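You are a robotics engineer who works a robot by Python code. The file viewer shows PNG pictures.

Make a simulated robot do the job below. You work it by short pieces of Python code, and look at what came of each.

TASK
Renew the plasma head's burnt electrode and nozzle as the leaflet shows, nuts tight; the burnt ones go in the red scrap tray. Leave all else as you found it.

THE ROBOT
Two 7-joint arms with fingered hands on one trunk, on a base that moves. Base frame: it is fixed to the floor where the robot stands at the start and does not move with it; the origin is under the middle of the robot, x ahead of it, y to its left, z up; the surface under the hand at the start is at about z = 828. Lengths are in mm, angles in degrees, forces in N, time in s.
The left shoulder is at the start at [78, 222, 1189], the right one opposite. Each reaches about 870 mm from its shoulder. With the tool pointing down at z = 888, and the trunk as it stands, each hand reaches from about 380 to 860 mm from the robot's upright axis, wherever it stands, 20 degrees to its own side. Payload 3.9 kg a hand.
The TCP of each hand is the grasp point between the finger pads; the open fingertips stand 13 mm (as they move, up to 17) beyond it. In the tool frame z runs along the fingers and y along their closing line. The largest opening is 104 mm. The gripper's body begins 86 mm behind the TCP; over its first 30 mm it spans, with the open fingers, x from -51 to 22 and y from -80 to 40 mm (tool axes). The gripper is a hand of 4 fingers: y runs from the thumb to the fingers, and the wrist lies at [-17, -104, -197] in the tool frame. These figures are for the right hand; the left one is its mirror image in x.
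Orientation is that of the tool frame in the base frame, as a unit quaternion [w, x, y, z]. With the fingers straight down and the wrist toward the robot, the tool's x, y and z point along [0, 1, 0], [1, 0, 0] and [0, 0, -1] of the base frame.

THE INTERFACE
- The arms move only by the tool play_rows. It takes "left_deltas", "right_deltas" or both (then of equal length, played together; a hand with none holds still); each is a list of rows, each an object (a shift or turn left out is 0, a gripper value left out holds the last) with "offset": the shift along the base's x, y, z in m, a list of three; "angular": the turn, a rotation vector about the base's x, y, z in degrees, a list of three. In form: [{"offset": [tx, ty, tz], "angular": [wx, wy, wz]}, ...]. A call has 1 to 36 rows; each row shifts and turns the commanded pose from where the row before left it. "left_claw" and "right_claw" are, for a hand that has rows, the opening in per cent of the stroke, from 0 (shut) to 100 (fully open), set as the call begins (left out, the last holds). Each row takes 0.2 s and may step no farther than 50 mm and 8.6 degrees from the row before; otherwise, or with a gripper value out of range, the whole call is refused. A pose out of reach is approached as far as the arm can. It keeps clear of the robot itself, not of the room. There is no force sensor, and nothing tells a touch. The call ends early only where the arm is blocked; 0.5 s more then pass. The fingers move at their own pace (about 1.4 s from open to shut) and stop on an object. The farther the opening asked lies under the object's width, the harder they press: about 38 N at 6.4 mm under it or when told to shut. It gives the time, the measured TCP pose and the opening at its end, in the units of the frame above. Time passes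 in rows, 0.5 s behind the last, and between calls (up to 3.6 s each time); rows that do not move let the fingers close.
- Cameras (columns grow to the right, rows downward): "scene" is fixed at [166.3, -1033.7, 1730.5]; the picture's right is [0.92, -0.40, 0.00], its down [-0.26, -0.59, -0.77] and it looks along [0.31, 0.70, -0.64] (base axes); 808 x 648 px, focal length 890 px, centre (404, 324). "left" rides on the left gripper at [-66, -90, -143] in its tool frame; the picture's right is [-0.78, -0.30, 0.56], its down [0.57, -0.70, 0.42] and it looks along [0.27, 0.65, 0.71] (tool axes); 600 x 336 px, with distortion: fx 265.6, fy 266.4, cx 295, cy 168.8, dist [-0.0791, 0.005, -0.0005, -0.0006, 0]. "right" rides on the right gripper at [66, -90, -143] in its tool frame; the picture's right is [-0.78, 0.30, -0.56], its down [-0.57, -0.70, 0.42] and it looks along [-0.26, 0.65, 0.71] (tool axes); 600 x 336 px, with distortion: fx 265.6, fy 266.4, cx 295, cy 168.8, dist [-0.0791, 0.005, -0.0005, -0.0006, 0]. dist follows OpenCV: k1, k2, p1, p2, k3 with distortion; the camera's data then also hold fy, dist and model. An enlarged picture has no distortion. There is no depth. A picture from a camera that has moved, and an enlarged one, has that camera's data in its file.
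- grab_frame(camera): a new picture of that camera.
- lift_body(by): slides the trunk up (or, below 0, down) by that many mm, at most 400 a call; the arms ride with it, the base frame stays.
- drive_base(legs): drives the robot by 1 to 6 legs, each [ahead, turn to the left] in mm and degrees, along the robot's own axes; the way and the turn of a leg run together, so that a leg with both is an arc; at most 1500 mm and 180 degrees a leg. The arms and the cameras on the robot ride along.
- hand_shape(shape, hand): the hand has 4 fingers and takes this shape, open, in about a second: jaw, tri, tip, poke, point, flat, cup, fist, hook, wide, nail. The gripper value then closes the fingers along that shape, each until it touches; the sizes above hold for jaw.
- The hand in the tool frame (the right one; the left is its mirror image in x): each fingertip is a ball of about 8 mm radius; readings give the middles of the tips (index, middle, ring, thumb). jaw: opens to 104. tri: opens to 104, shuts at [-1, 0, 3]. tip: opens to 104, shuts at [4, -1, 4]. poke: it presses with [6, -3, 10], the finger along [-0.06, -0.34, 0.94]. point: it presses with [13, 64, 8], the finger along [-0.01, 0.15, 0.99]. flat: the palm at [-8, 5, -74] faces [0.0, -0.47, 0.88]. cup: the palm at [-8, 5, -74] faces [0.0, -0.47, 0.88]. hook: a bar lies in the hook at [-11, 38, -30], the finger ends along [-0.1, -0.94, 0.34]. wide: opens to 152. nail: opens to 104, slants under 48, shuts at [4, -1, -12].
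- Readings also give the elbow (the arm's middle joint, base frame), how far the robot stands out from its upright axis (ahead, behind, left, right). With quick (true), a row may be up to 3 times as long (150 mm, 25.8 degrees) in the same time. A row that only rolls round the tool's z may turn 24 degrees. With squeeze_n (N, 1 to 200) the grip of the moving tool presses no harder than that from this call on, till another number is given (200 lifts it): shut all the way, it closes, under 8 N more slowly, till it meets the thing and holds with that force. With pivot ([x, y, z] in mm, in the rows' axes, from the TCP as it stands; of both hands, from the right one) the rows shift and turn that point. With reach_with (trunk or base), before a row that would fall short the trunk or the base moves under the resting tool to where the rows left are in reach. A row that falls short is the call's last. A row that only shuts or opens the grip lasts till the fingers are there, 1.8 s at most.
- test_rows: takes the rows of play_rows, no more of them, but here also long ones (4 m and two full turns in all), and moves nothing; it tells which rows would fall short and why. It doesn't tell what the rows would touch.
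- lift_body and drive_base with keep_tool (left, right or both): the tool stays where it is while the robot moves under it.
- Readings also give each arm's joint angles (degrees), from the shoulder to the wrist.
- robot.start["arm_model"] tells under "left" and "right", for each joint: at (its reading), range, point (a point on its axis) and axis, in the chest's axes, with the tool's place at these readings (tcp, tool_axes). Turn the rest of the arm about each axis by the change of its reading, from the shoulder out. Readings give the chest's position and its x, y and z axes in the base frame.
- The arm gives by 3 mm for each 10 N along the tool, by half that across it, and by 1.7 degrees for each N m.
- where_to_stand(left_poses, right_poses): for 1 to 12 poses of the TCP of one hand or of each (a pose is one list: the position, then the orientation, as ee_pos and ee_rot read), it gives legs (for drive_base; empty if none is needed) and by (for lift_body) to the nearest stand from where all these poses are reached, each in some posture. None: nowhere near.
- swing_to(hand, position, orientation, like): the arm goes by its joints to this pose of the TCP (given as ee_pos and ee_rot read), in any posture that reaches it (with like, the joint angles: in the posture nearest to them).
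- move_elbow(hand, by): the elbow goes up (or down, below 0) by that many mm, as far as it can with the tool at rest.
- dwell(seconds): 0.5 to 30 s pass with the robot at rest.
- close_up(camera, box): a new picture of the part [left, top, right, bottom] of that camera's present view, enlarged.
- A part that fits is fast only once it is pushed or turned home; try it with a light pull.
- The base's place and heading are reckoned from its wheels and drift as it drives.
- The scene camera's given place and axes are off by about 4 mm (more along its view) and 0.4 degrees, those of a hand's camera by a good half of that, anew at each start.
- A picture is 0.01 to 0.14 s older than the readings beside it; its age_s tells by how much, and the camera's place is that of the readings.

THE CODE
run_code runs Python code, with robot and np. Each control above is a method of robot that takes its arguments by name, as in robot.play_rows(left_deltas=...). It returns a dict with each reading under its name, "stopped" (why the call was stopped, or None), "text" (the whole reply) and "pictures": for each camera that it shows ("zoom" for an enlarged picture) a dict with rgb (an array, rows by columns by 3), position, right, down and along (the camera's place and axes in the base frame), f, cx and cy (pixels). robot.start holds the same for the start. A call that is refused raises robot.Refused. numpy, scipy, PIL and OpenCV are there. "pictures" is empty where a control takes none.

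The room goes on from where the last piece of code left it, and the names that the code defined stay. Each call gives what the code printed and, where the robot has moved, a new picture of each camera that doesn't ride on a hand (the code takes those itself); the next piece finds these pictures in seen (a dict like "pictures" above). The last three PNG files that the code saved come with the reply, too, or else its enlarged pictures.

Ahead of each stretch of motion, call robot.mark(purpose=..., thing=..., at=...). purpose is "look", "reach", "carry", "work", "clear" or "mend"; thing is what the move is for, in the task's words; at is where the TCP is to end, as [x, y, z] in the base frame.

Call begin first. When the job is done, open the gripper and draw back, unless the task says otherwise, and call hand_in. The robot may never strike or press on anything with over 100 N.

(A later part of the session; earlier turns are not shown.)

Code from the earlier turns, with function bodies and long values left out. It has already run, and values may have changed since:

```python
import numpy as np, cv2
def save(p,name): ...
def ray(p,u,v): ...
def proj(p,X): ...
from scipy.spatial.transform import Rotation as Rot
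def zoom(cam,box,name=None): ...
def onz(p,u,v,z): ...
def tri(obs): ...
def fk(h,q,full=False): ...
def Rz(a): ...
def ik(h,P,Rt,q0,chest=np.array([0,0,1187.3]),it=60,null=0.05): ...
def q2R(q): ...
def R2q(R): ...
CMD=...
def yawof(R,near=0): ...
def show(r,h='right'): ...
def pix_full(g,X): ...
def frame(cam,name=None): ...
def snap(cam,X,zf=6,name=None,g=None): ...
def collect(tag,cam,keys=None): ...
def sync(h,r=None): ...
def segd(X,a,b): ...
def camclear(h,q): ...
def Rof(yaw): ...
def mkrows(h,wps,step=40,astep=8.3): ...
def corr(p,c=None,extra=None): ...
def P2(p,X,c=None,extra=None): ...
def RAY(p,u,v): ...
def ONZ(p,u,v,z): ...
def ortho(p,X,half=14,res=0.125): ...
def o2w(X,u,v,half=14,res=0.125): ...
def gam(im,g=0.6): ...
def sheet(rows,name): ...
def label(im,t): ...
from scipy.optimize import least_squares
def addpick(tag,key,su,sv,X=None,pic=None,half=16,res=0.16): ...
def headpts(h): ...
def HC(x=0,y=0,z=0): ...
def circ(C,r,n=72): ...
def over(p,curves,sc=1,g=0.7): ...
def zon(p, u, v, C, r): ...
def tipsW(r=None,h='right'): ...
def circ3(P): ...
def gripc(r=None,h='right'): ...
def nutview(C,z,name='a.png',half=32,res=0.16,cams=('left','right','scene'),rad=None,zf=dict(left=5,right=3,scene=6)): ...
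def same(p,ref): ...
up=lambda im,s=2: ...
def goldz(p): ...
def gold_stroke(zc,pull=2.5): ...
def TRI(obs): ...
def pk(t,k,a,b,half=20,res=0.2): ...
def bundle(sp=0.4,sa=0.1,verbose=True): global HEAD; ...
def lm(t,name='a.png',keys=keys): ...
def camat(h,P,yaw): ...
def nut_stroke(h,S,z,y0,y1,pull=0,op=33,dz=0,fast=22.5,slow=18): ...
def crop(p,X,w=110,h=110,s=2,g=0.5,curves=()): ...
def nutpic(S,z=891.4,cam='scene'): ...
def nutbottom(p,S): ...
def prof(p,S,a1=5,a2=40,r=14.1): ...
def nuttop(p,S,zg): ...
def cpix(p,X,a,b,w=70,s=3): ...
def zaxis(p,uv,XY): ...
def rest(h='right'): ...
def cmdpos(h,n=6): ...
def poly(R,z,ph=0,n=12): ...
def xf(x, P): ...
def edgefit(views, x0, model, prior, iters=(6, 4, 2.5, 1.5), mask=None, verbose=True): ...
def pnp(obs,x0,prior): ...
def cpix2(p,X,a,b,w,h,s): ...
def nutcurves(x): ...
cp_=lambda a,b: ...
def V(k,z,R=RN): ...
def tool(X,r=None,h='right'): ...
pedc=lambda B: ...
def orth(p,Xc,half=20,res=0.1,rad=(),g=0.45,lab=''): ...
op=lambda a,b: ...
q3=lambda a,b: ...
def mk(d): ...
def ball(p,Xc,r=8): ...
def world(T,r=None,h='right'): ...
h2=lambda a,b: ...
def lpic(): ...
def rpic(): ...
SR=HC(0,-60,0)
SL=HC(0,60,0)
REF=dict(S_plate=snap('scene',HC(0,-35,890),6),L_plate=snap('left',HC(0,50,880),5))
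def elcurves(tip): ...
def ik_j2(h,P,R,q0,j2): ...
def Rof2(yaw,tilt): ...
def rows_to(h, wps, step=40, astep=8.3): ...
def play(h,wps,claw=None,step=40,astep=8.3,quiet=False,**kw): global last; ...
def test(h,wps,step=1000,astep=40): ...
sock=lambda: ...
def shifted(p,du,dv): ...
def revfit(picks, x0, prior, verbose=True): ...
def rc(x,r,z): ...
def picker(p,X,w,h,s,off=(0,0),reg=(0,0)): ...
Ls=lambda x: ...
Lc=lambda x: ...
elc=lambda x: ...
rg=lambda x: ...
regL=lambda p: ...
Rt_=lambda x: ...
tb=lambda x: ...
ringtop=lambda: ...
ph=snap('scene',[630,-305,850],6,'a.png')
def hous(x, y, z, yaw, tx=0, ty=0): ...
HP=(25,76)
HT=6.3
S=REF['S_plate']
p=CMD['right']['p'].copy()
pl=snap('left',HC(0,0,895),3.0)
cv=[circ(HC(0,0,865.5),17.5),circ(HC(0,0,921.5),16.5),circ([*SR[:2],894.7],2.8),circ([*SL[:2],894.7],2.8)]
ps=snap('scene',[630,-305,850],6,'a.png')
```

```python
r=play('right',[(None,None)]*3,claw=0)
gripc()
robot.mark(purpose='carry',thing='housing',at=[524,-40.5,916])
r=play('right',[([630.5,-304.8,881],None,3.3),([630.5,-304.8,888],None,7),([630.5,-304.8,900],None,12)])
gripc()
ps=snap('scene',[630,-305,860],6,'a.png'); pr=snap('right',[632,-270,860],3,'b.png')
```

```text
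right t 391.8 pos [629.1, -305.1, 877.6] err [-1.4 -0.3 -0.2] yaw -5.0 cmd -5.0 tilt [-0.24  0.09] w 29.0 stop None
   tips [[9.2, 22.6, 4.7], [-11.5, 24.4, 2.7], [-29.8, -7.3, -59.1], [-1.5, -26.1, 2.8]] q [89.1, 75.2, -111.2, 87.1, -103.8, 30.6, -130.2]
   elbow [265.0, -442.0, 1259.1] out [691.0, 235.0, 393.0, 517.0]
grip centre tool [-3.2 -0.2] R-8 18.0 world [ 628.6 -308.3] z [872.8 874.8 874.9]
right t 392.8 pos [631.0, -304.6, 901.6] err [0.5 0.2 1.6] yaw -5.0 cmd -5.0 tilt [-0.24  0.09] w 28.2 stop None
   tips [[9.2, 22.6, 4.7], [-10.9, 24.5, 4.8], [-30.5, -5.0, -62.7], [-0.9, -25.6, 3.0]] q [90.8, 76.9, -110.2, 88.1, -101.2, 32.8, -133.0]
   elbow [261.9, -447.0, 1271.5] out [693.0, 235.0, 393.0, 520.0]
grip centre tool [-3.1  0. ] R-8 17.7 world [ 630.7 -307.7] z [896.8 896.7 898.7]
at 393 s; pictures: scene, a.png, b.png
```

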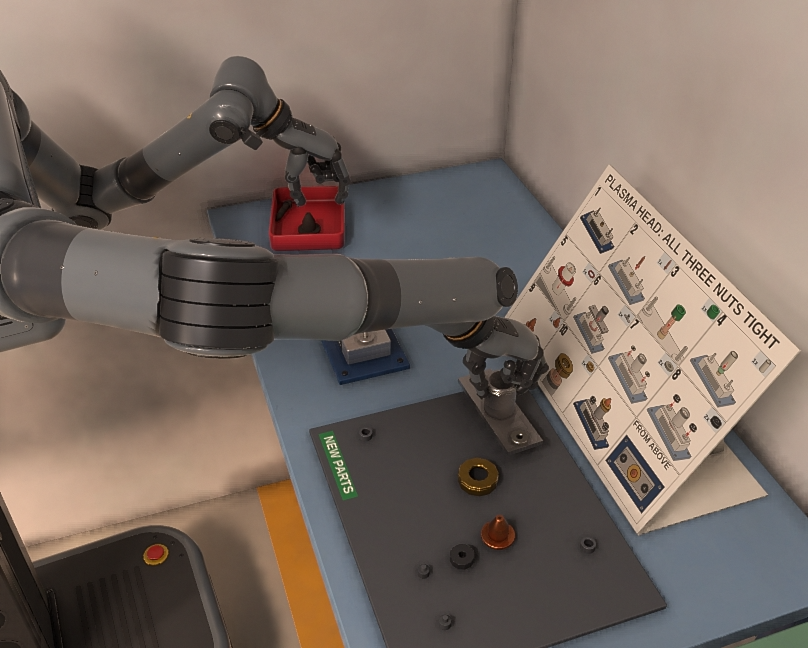

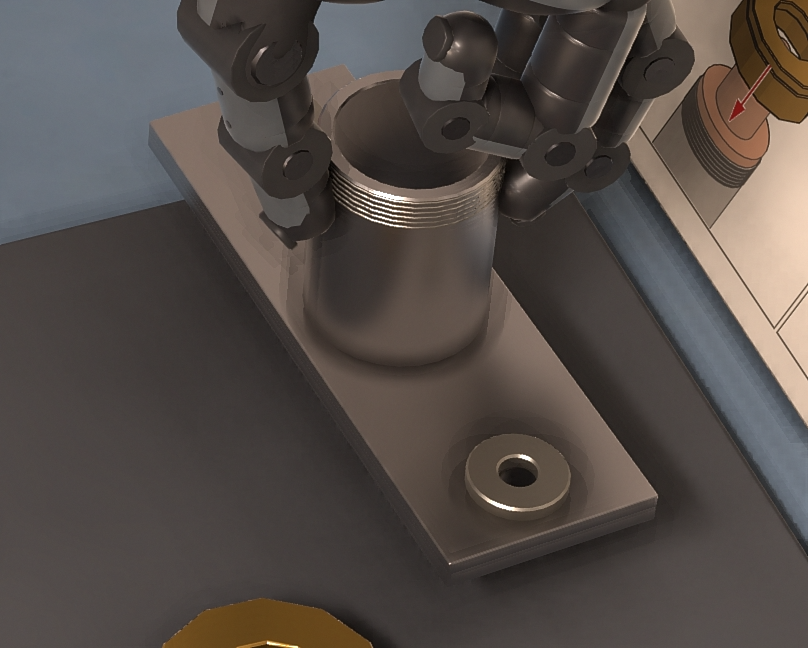

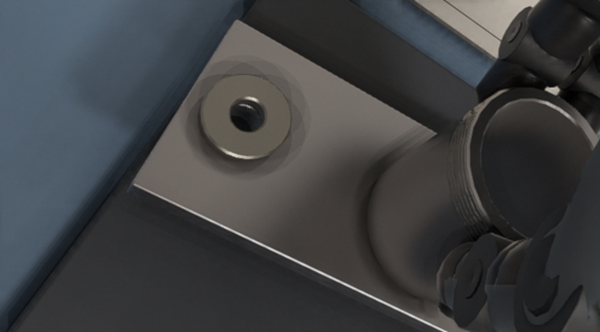

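```python
HP=(25.75,74.75);HT=6.3
def hT(x): 
    R=Rot.from_rotvec(np.radians([x[4],x[5],0])).as_matrix()@Rz(x[3]); return R,np.array(x[:3])
def hfit(obs,x0,prior=(5,5,3,4,3,3),verbose=True):
    # obs: (pic,uv,model point) or (pic,uv,('circ',cx,cy,z,r)) or (pic,uv,('cyl',r)) or (pic,uv,('line',A,B))
    rays=[RAY(p,*uv) for p,uv,m in obs]
    def f(x):
        R,O=hT(x); a=R[:,2]; r=[]
        for (o,d),(p,uv,m) in zip(rays,obs):
            if isinstance(m[0],str):
                if m[0]=='cyl':
                    n=np.cross(d,a); r.append(abs((o-O)@n)/np.linalg.norm(n)-m[1])
                elif m[0]=='line':
                    A=O+R@np.array(m[1]); B=O+R@np.array(m[2]); n=np.cross(d,B-A); r.append((o-A)@n/np.linalg.norm(n))
                else:
                    c=O+R@np.array(m[1:4]); t=(c-o)@a/(d@a); Q=o+t*d-c; u=Q/np.linalg.norm(Q); tg=np.cross(a,u); n=np.cross(d,tg); n/=np.linalg.norm(n)
                    r.append((np.linalg.norm(Q)-m[4])*abs(n@u))
            else: r+=list(np.cross(d,O+R@np.array(m)-o))
        return np.r_[np.array(r)/0.2,(x-x0)/prior]
    s=least_squares(f,np.array(x0,float),loss='soft_l1'); sd=np.sqrt(np.diag(np.linalg.inv(s.jac.T@s.jac)))
    if verbose: print('fit',s.x.round(2).tolist(),'sd',sd.round(2).tolist(),'rms',np.std(s.fun[:-6]*0.2).round(2))
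    return s.x
a,b=HP
x_m=hfit([(ph,(153,161),(-a,b,HT)),(ph,(348,106),(a,b,HT)),(ph,(637,543),(a,-b,HT)),(ph,(429,606),(-a,-b,HT)),(ph,(404,177),(0,0,60))],[630.6,-304.8,828,-2.6,0,0],prior=(5,5,.1,4,.05,.05))
R,O=hT(x_m)
WL=R.T@(ONZ(ph,280,157,837.4)-O); WR=R.T@(ONZ(ph,500,514,837.4)-O); print(WL,WR)
x1=hfit([(ps,(149,122),(-a,b,HT)),(ps,(345,65),(a,b,HT)),(ps,(657,496),(a,-b,HT)),(ps,(451,564),(-a,-b,HT)),(ps,(518,472),tuple(WR)),
  (ps,(411,201),('circ',0,0,60,20.3)),(ps,(400,71),('circ',0,0,60,20.5)),(ps,(304,290),('cyl',21)),(ps,(490,290),('cyl',21)),(ps,(497,220),('cyl',21))],[630.6,-304.8,851,-2.6,0,0],prior=(5,5,1,4,3,3))
def hcur(x):
    R,O=hT(x); T=lambda c:O+np.array(c)@R.T
    rect=lambda zz:T([[a,b,zz],[-a,b,zz],[-a,-b,zz],[a,-b,zz],[a,b,zz]])
    return [rect(HT),T(circ([0,0,60],21)),T(circ([0,0,60],17)),T(circ(WL,11.5)),T(circ(WR,11.5)),T(circ(WL,4.7)),T(circ(WR,4.7)),rect(0)]
sheet([[over(ps,hcur(x1),1,0.6),over(ph,hcur(x_m),1,0.6)],[over(pr,hcur(x1),1,0.6)]],'a.png')
```

```text
fit [630.65, -304.72, 828.0, -2.58, 0.0, 0.01] sd [0.13, 0.16, 0.1, 0.09, 0.05, 0.05] rms 0.12
[ 1.54090175 62.0289092   9.39347095] [ -0.53610408 -58.65498998   9.3995506 ]
fit [632.59, -304.68, 850.55, -0.65, 0.45, -0.36] sd [0.55, 0.87, 0.99, 0.12, 0.19, 0.39] rms 0.2
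at 393 s; pictures: a.png
```

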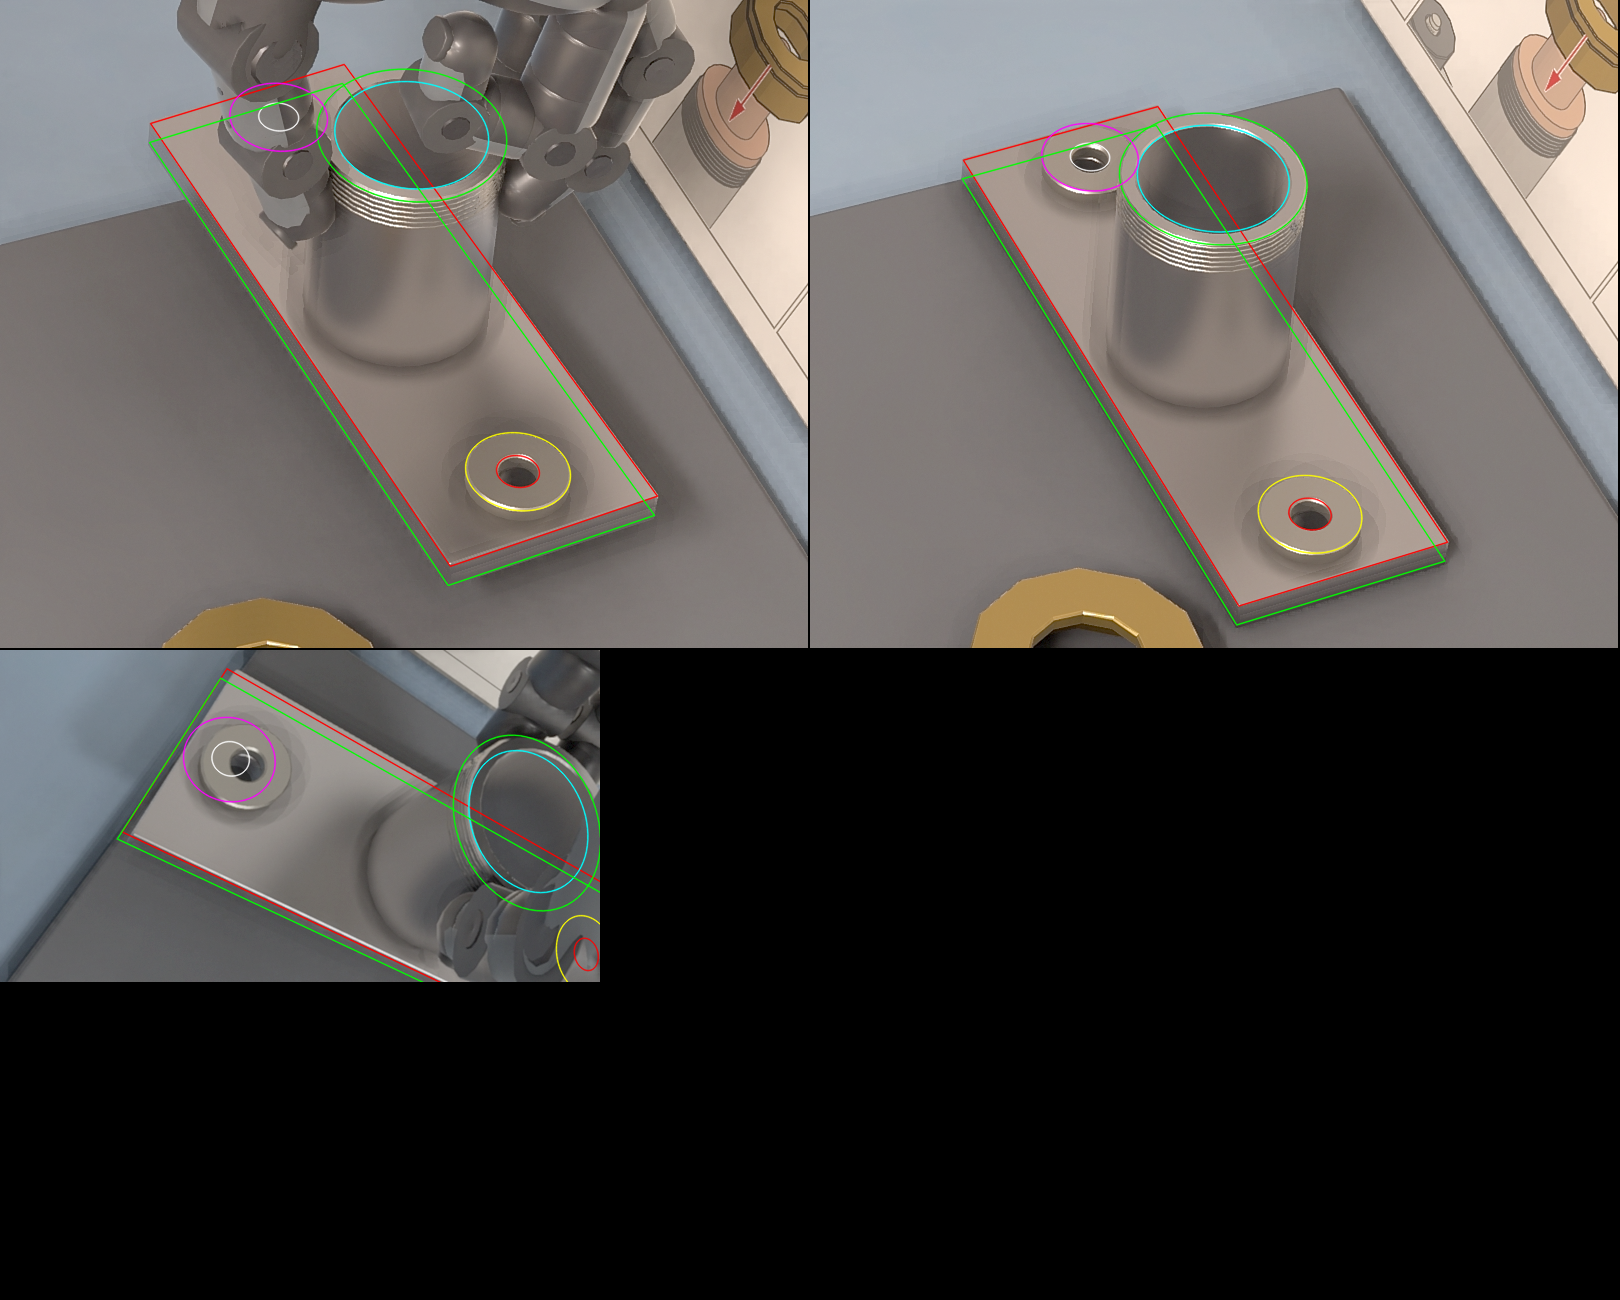

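```python
T=np.array([522.3,-40.8,0])
r=play('right',[([628,-300,912],None,14),([618,-278,948],-5.5,22),([595,-225,982],-6.3,28),([545,-100,992],-7.6,30),([528,-56,990],-8.1,24),([523.2,-43,985],None,14),([T[0],T[1],981],None,5),([T[0],T[1],976],None,5)])
gripc()
ps=snap('scene',HC(0,0,935),6,'a.png'); pl=snap('left',HC(0,0,925),2.0,'b.png'); pr=snap('right',HC(0,30,935),3,'c.png')
```

```text
right t 396.5 pos [522.9, -40.6, 976.3] err [0.6 0.2 0.3] yaw -8.1 cmd -8.1 tilt [-0.57 -0.04] w 28.1 stop None
   tips [[9.2, 22.6, 4.7], [-10.9, 24.5, 4.8], [-29.9, -3.7, -62.8], [0.1, -24.6, 3.2]] q [108.5, 53.9, -101.5, 109.6, -109.9, 65.9, -86.6]
   elbow [325.9, -334.6, 1325.0] out [597.0, 235.0, 393.0, 409.0]
grip centre tool [-3.   0.5] R-8 17.3 world [522.9 -43.7] z [971.4 971.3 973.3]
at 397 s; pictures: scene, a.png, b.png, c.png
```

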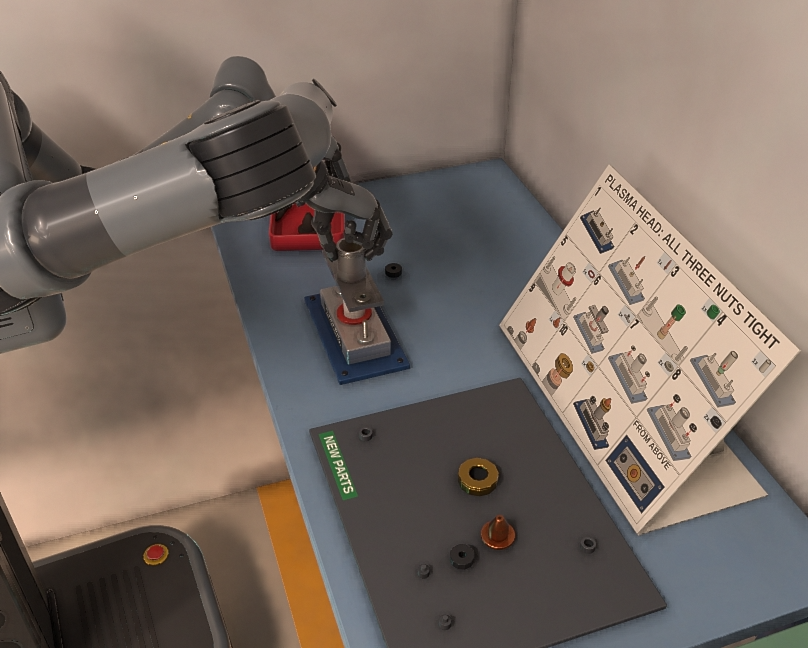

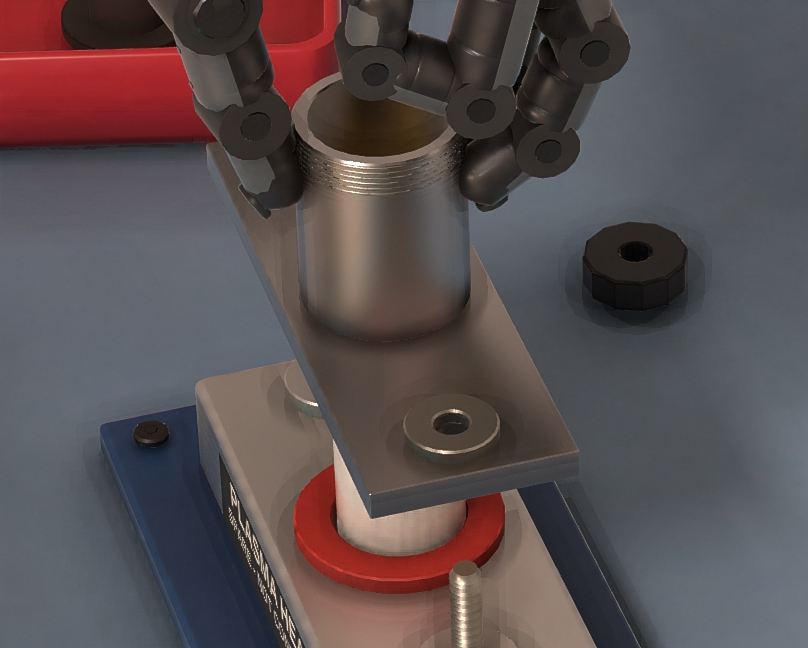

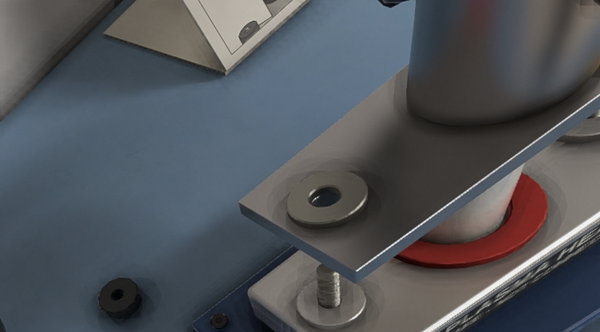

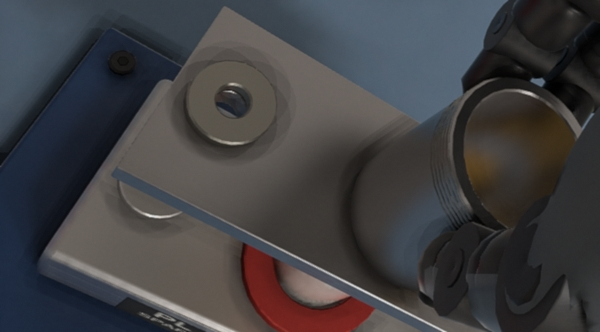

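```python
WL=np.array([1.0,60.9,10.3]);WR=np.array([-1.0,-59.6,10.3])
x2=hfit([(ps,(207,145),(-a,b,HT)),(ps,(579,451),(a,-b,HT)),(ps,(370,497),(-a,-b,HT)),(ps,(452,422),tuple(WR)),
  (ps,(380,160),('circ',0,0,60,20.3)),(ps,(297,200),('cyl',21)),(ps,(469,240),('cyl',21)),(ps,(301,290),('cyl',21)),(ps,(470,290),('cyl',21))],[524,-40.7,926.5,-3.7,0,0],prior=(5,5,1,4,3,3))
fix=[circ(HC(0,0,865.5),17.5),circ(HC(0,0,865.5),27),circ([*SL[:2],865.5],13),circ([*SL[:2],865.5],4),circ([*SL[:2],894.7],2.8),circ([*SR[:2],894.7],2.8)]
pl2=snap('left',HC(0,30,915),2.6)
sheet([[over(pl2,hcur(x2)+fix,3,0.6)]],'a.png')
sheet([[over(ps,hcur(x2)+fix,2,0.6)]],'b.png')
sheet([[over(pr,hcur(x2)+fix,2,0.6)]],'c.png')
```

```text
fit [524.05, -37.36, 927.04, -4.86, -0.02, 0.29] sd [0.52, 1.42, 1.12, 0.11, 0.18, 0.57] rms 0.26
at 397 s; pictures: a.png, b.png, c.png
```

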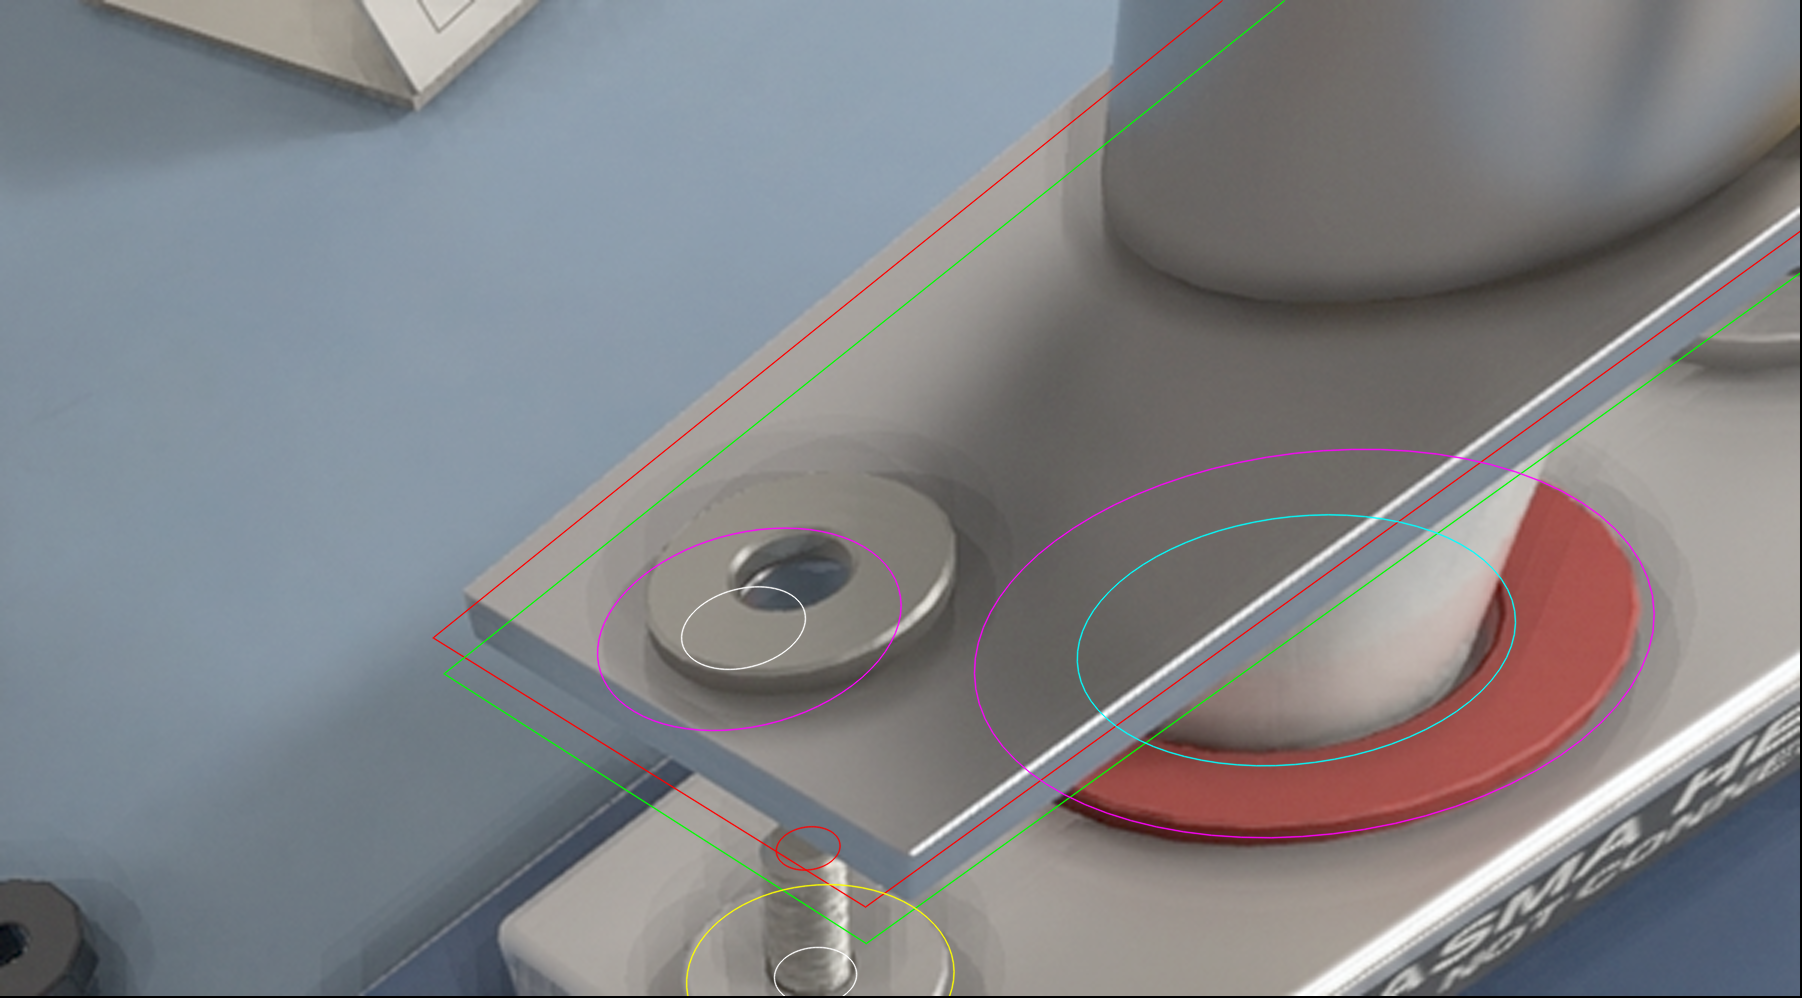

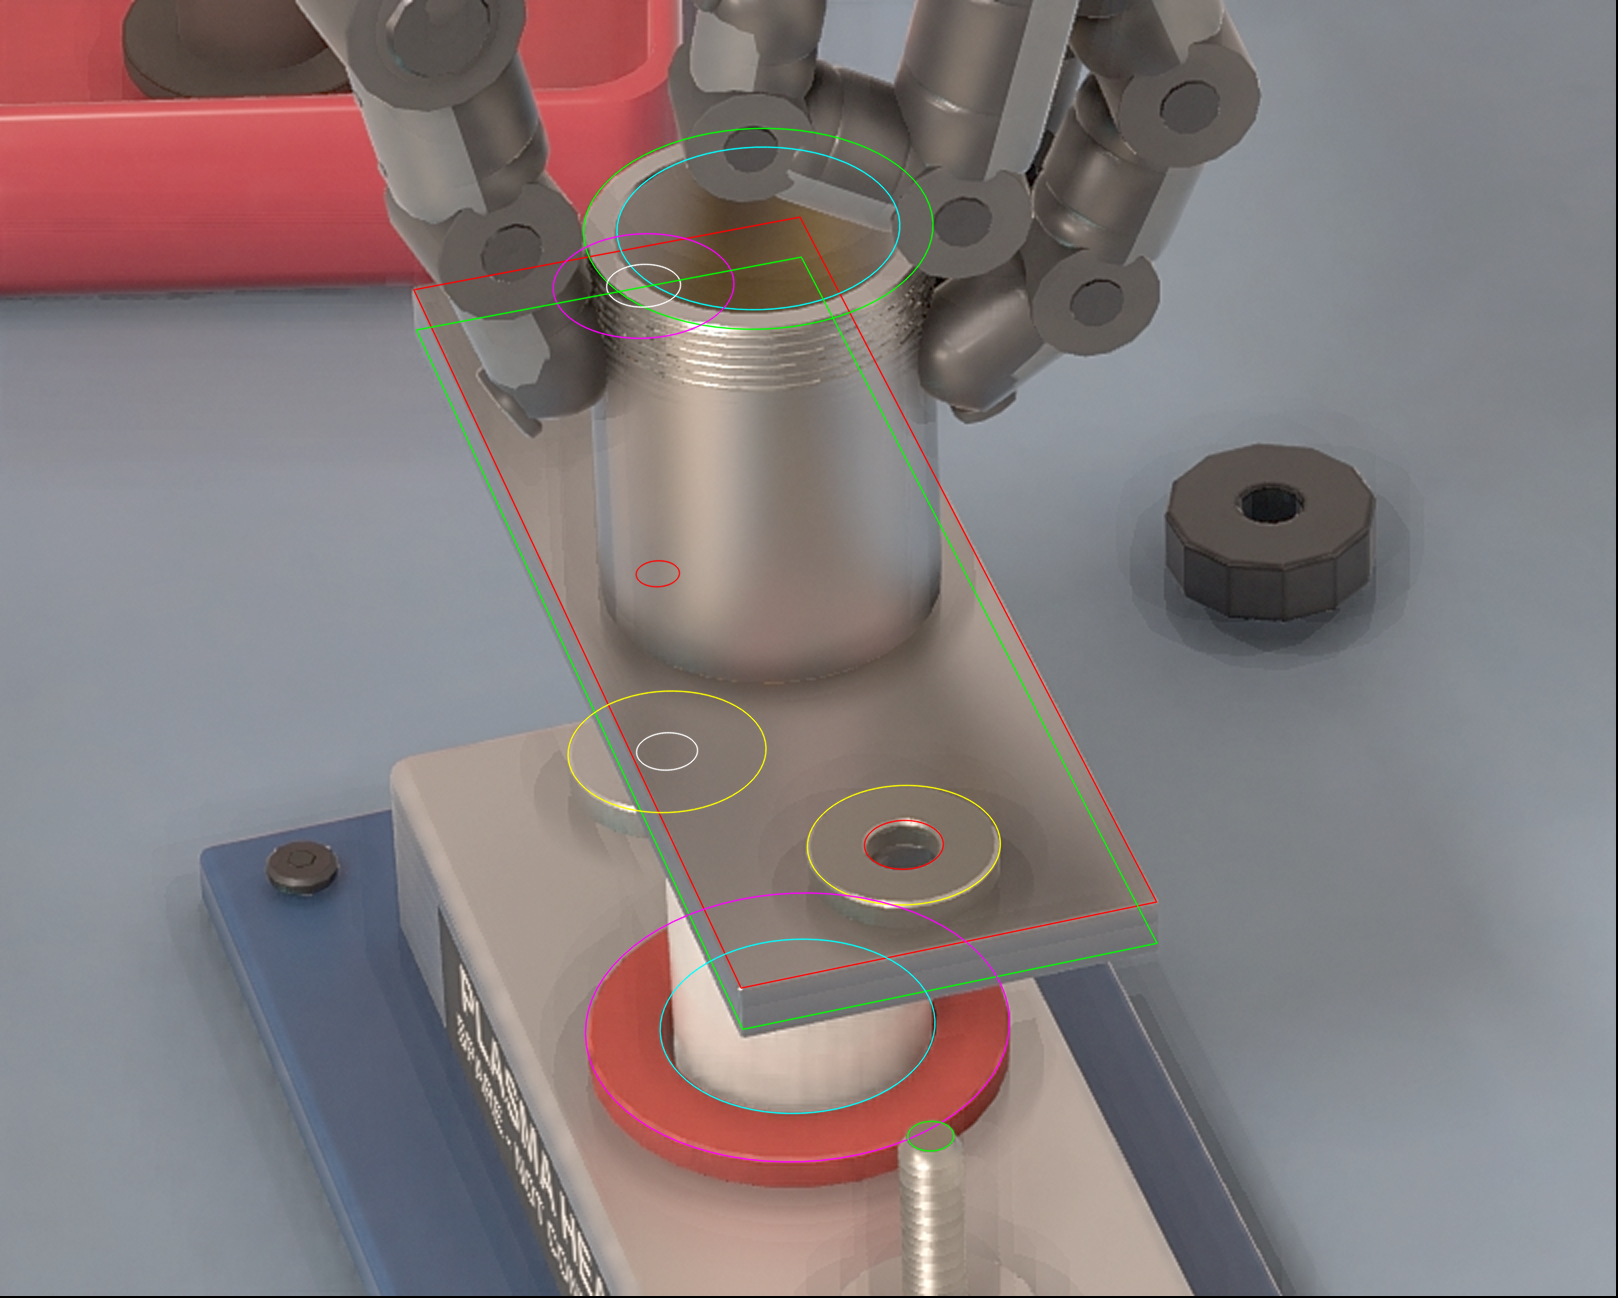

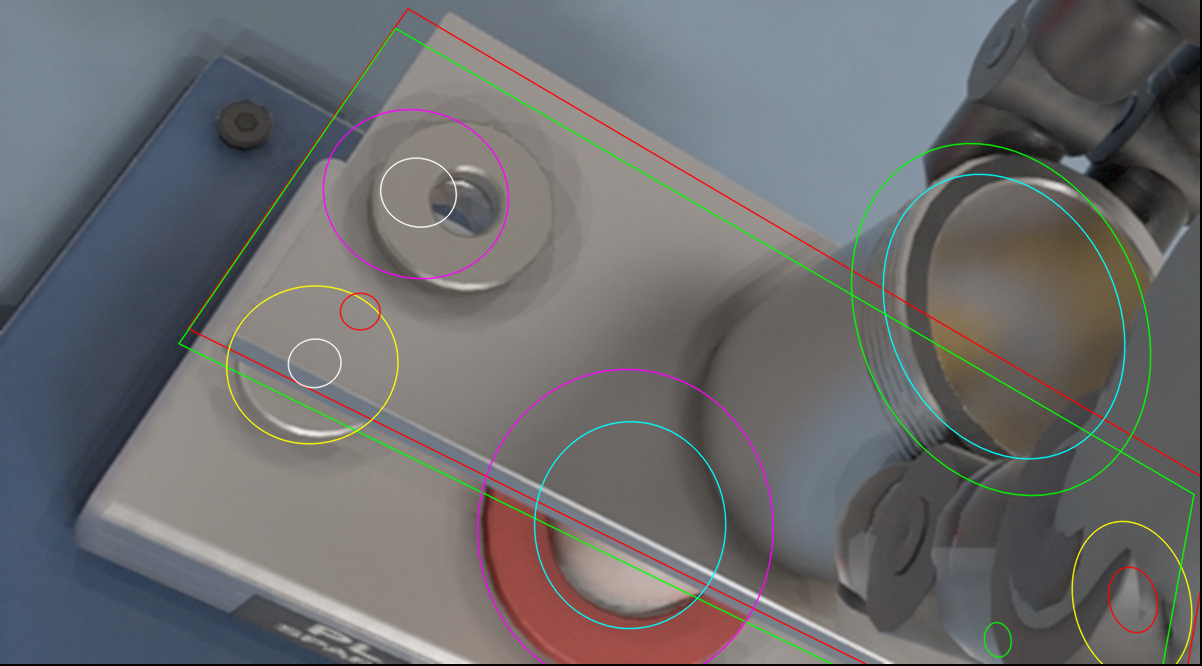

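```python
qL=shifted(pl2,-2.3,-2.5); qR=shifted(pr,3.5,-3.2); S=REF['S_plate']
def resid(x,obs,sh):
    R,O=hT(x); ax=R[:,2]; r=[]
    for p,uv,mf in obs:
        o,d=RAYC[(id(p),uv)] if (id(p),uv) in RAYC else RAYC.setdefault((id(p),uv),RAY(p,*uv)); m=mf(sh)
        if isinstance(m[0],str):
            if m[0]=='cyl':
                n=np.cross(d,ax); r.append(abs((o-O)@n)/np.linalg.norm(n)-m[1])
            elif m[0]=='line':
                A=O+R@np.array(m[1]); B=O+R@np.array(m[2]); n=np.cross(d,B-A); r.append((o-A)@n/np.linalg.norm(n))
            else:
                c=O+R@np.array(m[1:4]); t=(c-o)@ax/(d@ax); Q=o+t*d-c; u=Q/np.linalg.norm(Q); tg=np.cross(ax,u); n=np.cross(d,tg); n/=np.linalg.norm(n)
                r.append((np.linalg.norm(Q)-m[4])*abs(n@u))
        else: r+=list(np.cross(d,O+R@np.array(m)-o))
    return np.array(r)
RAYC={}
# sh: a,b,HT,HB,WLx,WLy,WRx,WRy,WZ
cn=lambda sx,sy,top=1:(lambda s:(sx*s[0],sy*s[1],s[2]*top))
wl=lambda s:(s[4],s[5],s[8]); wr=lambda s:(s[6],s[7],s[8]); cyl=lambda s:('cyl',21); btop=lambda s:(0,0,s[3]); bin_=lambda s:('circ',0,0,s[3],17.3)
bbase=lambda s:('circ',0,0,s[2],21)
h2=lambda u,v,k:(u/k,v/k)
o_m=[(ph,(153,161),cn(-1,1)),(ph,(348,106),cn(1,1)),(ph,(637,543),cn(1,-1)),(ph,(429,606),cn(-1,-1)),(ph,(427,628),cn(-1,-1,0)),(ph,(404,177),btop),(ph,(280,157),wl),(ph,(500,514),wr),(ph,(389,408),bbase)]
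o_c=[(ps,(207,145),cn(-1,1)),(ps,(579,451),cn(1,-1)),(ps,(370.5,494),cn(-1,-1)),(ps,(371.5,518),cn(-1,-1,0)),(ps,(452,422),wr),(ps,(380,155),bin_),(ps,(308,116),bin_),(ps,(297,200),cyl),(ps,(469,240),cyl),(ps,(301,290),cyl),(ps,(470,290),cyl),(ps,(386,341.5),bbase),
 (qL,h2(464,593,3),cn(1,1)),(qL,h2(474,638,3),cn(1,1,0)),(qL,h2(911,855,3),cn(-1,1)),(qL,h2(912,899,3),cn(-1,1,0)),(qL,h2(791,567,3),wl),(qL,h2(1117,30,3),cyl),(qL,h2(1104,170,3),cyl),(qL,h2(1340,301,3),bbase),(qL,h2(1600,258,3),bbase),
 (qL,h2(1790,214,3),lambda s:('line',(-s[0],s[1],s[2]),(-s[0],-s[1],s[2]))),
 (qR,h2(447,12,2),cn(1,1)),(qR,h2(234,336,2),cn(-1,1)),(qR,h2(225,354,2),cn(-1,1,0)),(qR,h2(467,202,2),wl),(qR,h2(927,300,2),bin_),(qR,h2(1030,179,2),bin_),(qR,h2(990,445,2),bin_),(qR,h2(700,410,2),bbase)]
o_s=[(S,(543,426),cn(1,-1)),(S,(344,474),cn(-1,-1)),(S,(345,494),cn(-1,-1,0)),(S,(347,103),btop),(S,(423,399),wr),(S,(176,120),cn(-1,1))]
sh0=np.array([25.75,74.75,7.5,61,1,60.5,-1,-60,11])
z0=np.r_[630.6,-304.8,828,-2.6,0,0, 524,-40.7,929,-4.8,0,0, 523.8,-40.7,865.5,-3.5,0,0, sh0]
pri=np.r_[5,5,.3,4,.05,.05, 5,5,5,4,3,3, 1,1,1,3,.05,.05, 2,2,2,3,2,2,2,2,2]
s=least_squares(lambda z:np.r_[resid(z[:6],o_m,z[18:])/.2,resid(z[6:12],o_c,z[18:])/.3,resid(z[12:18],o_s,z[18:])/.2,(z-z0)/pri],z0,loss='soft_l1')
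z=s.x; sd=np.sqrt(np.diag(np.linalg.inv(s.jac.T@s.jac)))
for i in (0,6,12): print(z[i:i+6].round(2),sd[i:i+6].round(2))
SH=z[18:]; print(SH.round(2),sd[18:].round(2)); print(resid(z[6:12],o_c,SH).round(1))
a,b,HT=SH[:3]; HB=SH[3]; WL=np.array(wl(SH)); WR=np.array(wr(SH)); x2=z[6:12]
def hcur(x):
    R,O=hT(x); T=lambda c:O+np.array(c)@R.T
    rect=lambda zz:T([[a,b,zz],[-a,b,zz],[-a,-b,zz],[a,-b,zz],[a,b,zz]])
    return [rect(HT),T(circ([0,0,HB],21)),T(circ([0,0,HB],17.3)),T(circ(WL,11.5)),T(circ(WR,11.5)),T(circ(WL,4.7)),T(circ(WR,4.7)),rect(0)]
R,O=hT(x2); print('washer L',O+R@WL,SL,'washer R',O+R@WR,SR)
sheet([[over(qL,hcur(x2)+fix,2,0.6)],[over(qR,hcur(x2)+fix,2,0.6)]],'a.png')
```

```text
[ 6.3016e+02 -3.0541e+02  8.2804e+02 -2.6200e+00 -0.0000e+00  1.0000e-02] [0.21 0.32 0.3  0.09 0.05 0.05]
[ 5.2265e+02 -4.1570e+01  9.2928e+02 -5.0000e+00 -3.2000e-01  4.9000e-01] [0.12 0.17 0.27 0.1  0.16 0.24]
[ 5.2404e+02 -4.0370e+01  8.6539e+02 -4.0300e+00 -1.0000e-02  0.0000e+00] [0.29 0.75 0.66 0.09 0.05 0.05]
[ 25.65  74.77   7.27  60.59   0.76  60.34  -1.01 -59.92  11.85] [0.07 0.12 0.25 0.35 0.23 0.24 0.25 0.35 0.38]
[-0.1 -0.1 -0.2 -0.   0.1  0.1  0.1 -0.  -0.   0.1 -0.  -0.   0.2 -0.1
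 -0.1 -0.1 -0.1 -0.2 -0.4 -0.1 -0.4 -0.7 -0.2 -0.3  0.  -0.4 -0.3 -0.2
 -0.1 -0.  -0.  -0.  -0.1  0.  -0.1 -0.1  0.   0.  -0.  -0.2  0.4 -0.2
 -0.1  0.5 -0.1  0.2  0.3  0.1  0.5  0.4  0.1  0.3  0.2  0.1  0.1  0.1
  0.8 -0.2]
washer L [528.76130551  18.5377733  940.73548265] [528.72555862  19.11048777   0.        ] washer R [ 516.51850627 -101.10679276  941.51443837] [ 518.82197703 -100.48014344    0.        ]
at 397 s; pictures: a.png
```

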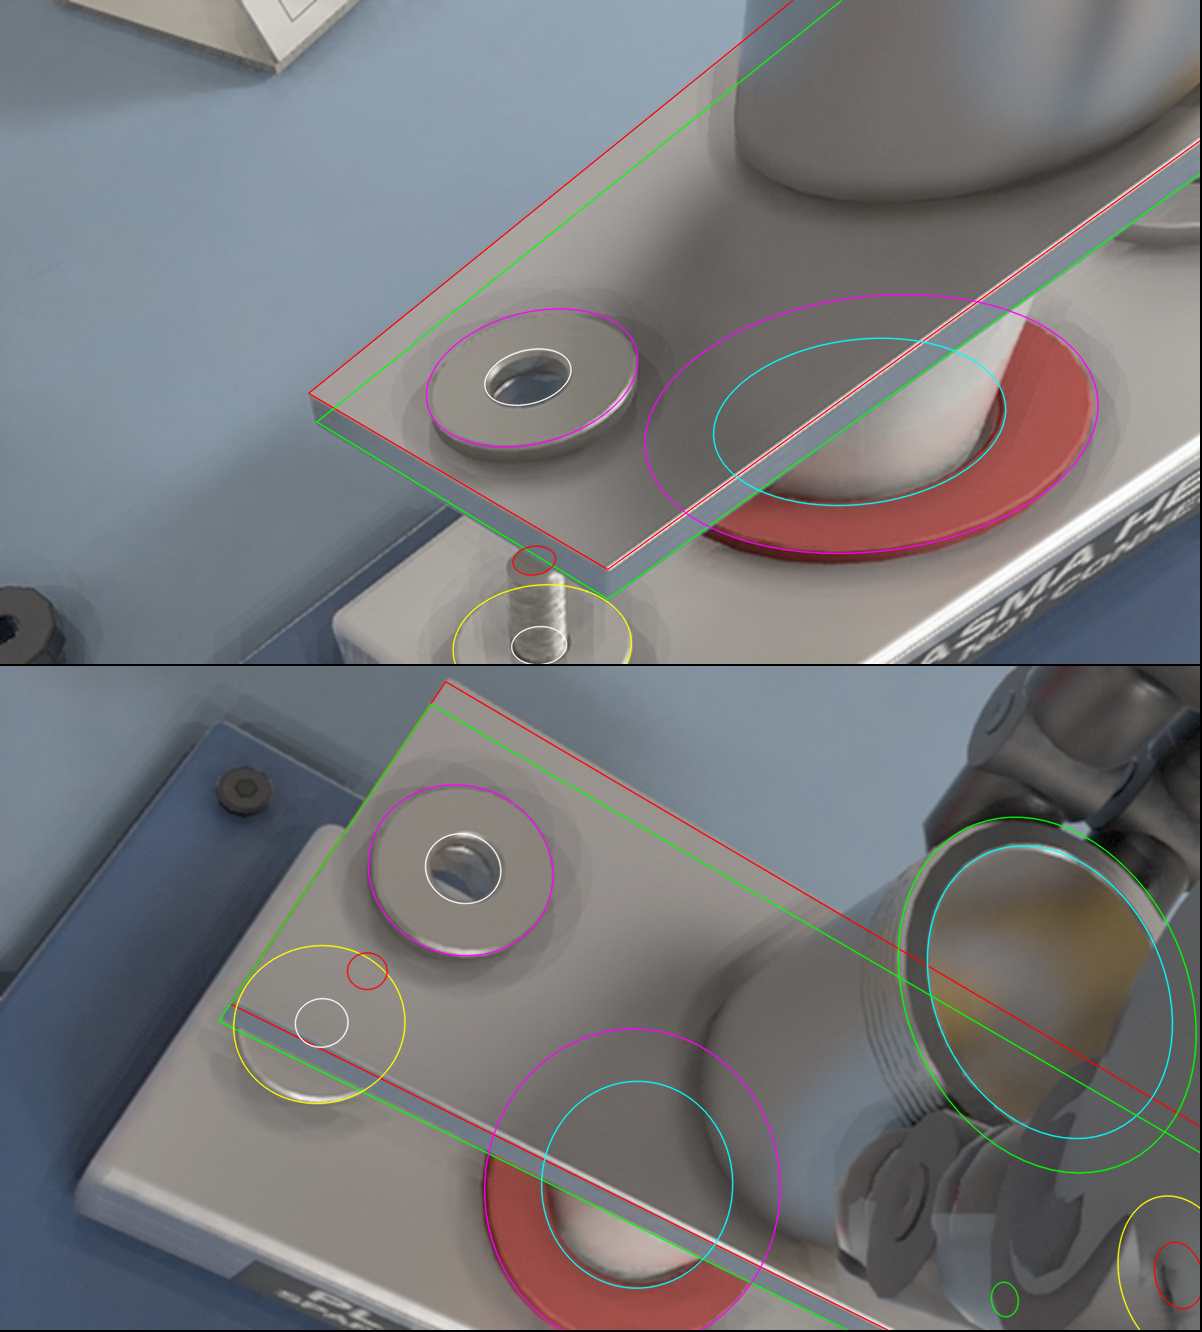

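```python
p=CMD['right']['p'].copy()
r=play('right',[(p+[1.7,0.7,-2],-7.1),(p+[1.7,0.7,-5],None)])
ps=snap('scene',HC(0,0,935),6); pl2=snap('left',HC(0,30,915),2.6); pr=snap('right',HC(0,30,930),3)
x3=x2+[1.7,0.7,-5,1,0,0]
sheet([[over(shifted(pl2,-2.3,-2.5),hcur(x3)+fix,3,0.6)]],'a.png')
sheet([[over(ps,hcur(x3)+fix,2,0.6)]],'b.png')
sheet([[over(shifted(pr,3.5,-3.2),hcur(x3)+fix,2,0.6)]],'c.png')
```

```text
right t 397.4 pos [525.0, -40.2, 971.9] err [ 1.  -0.1  0.9] yaw -7.2 cmd -7.1 tilt [-0.41 -0.06] w 28.1 stop None
   tips [[9.2, 22.6, 4.7], [-10.9, 24.5, 4.8], [-29.9, -3.7, -62.8], [0.1, -24.6, 3.2]] q [107.8, 53.7, -101.7, 109.2, -110.6, 64.8, -87.4]
   elbow [327.1, -337.5, 1322.3] out [597.0, 235.0, 393.0, 409.0]
at 397 s; pictures: scene, a.png, b.png, c.png
```

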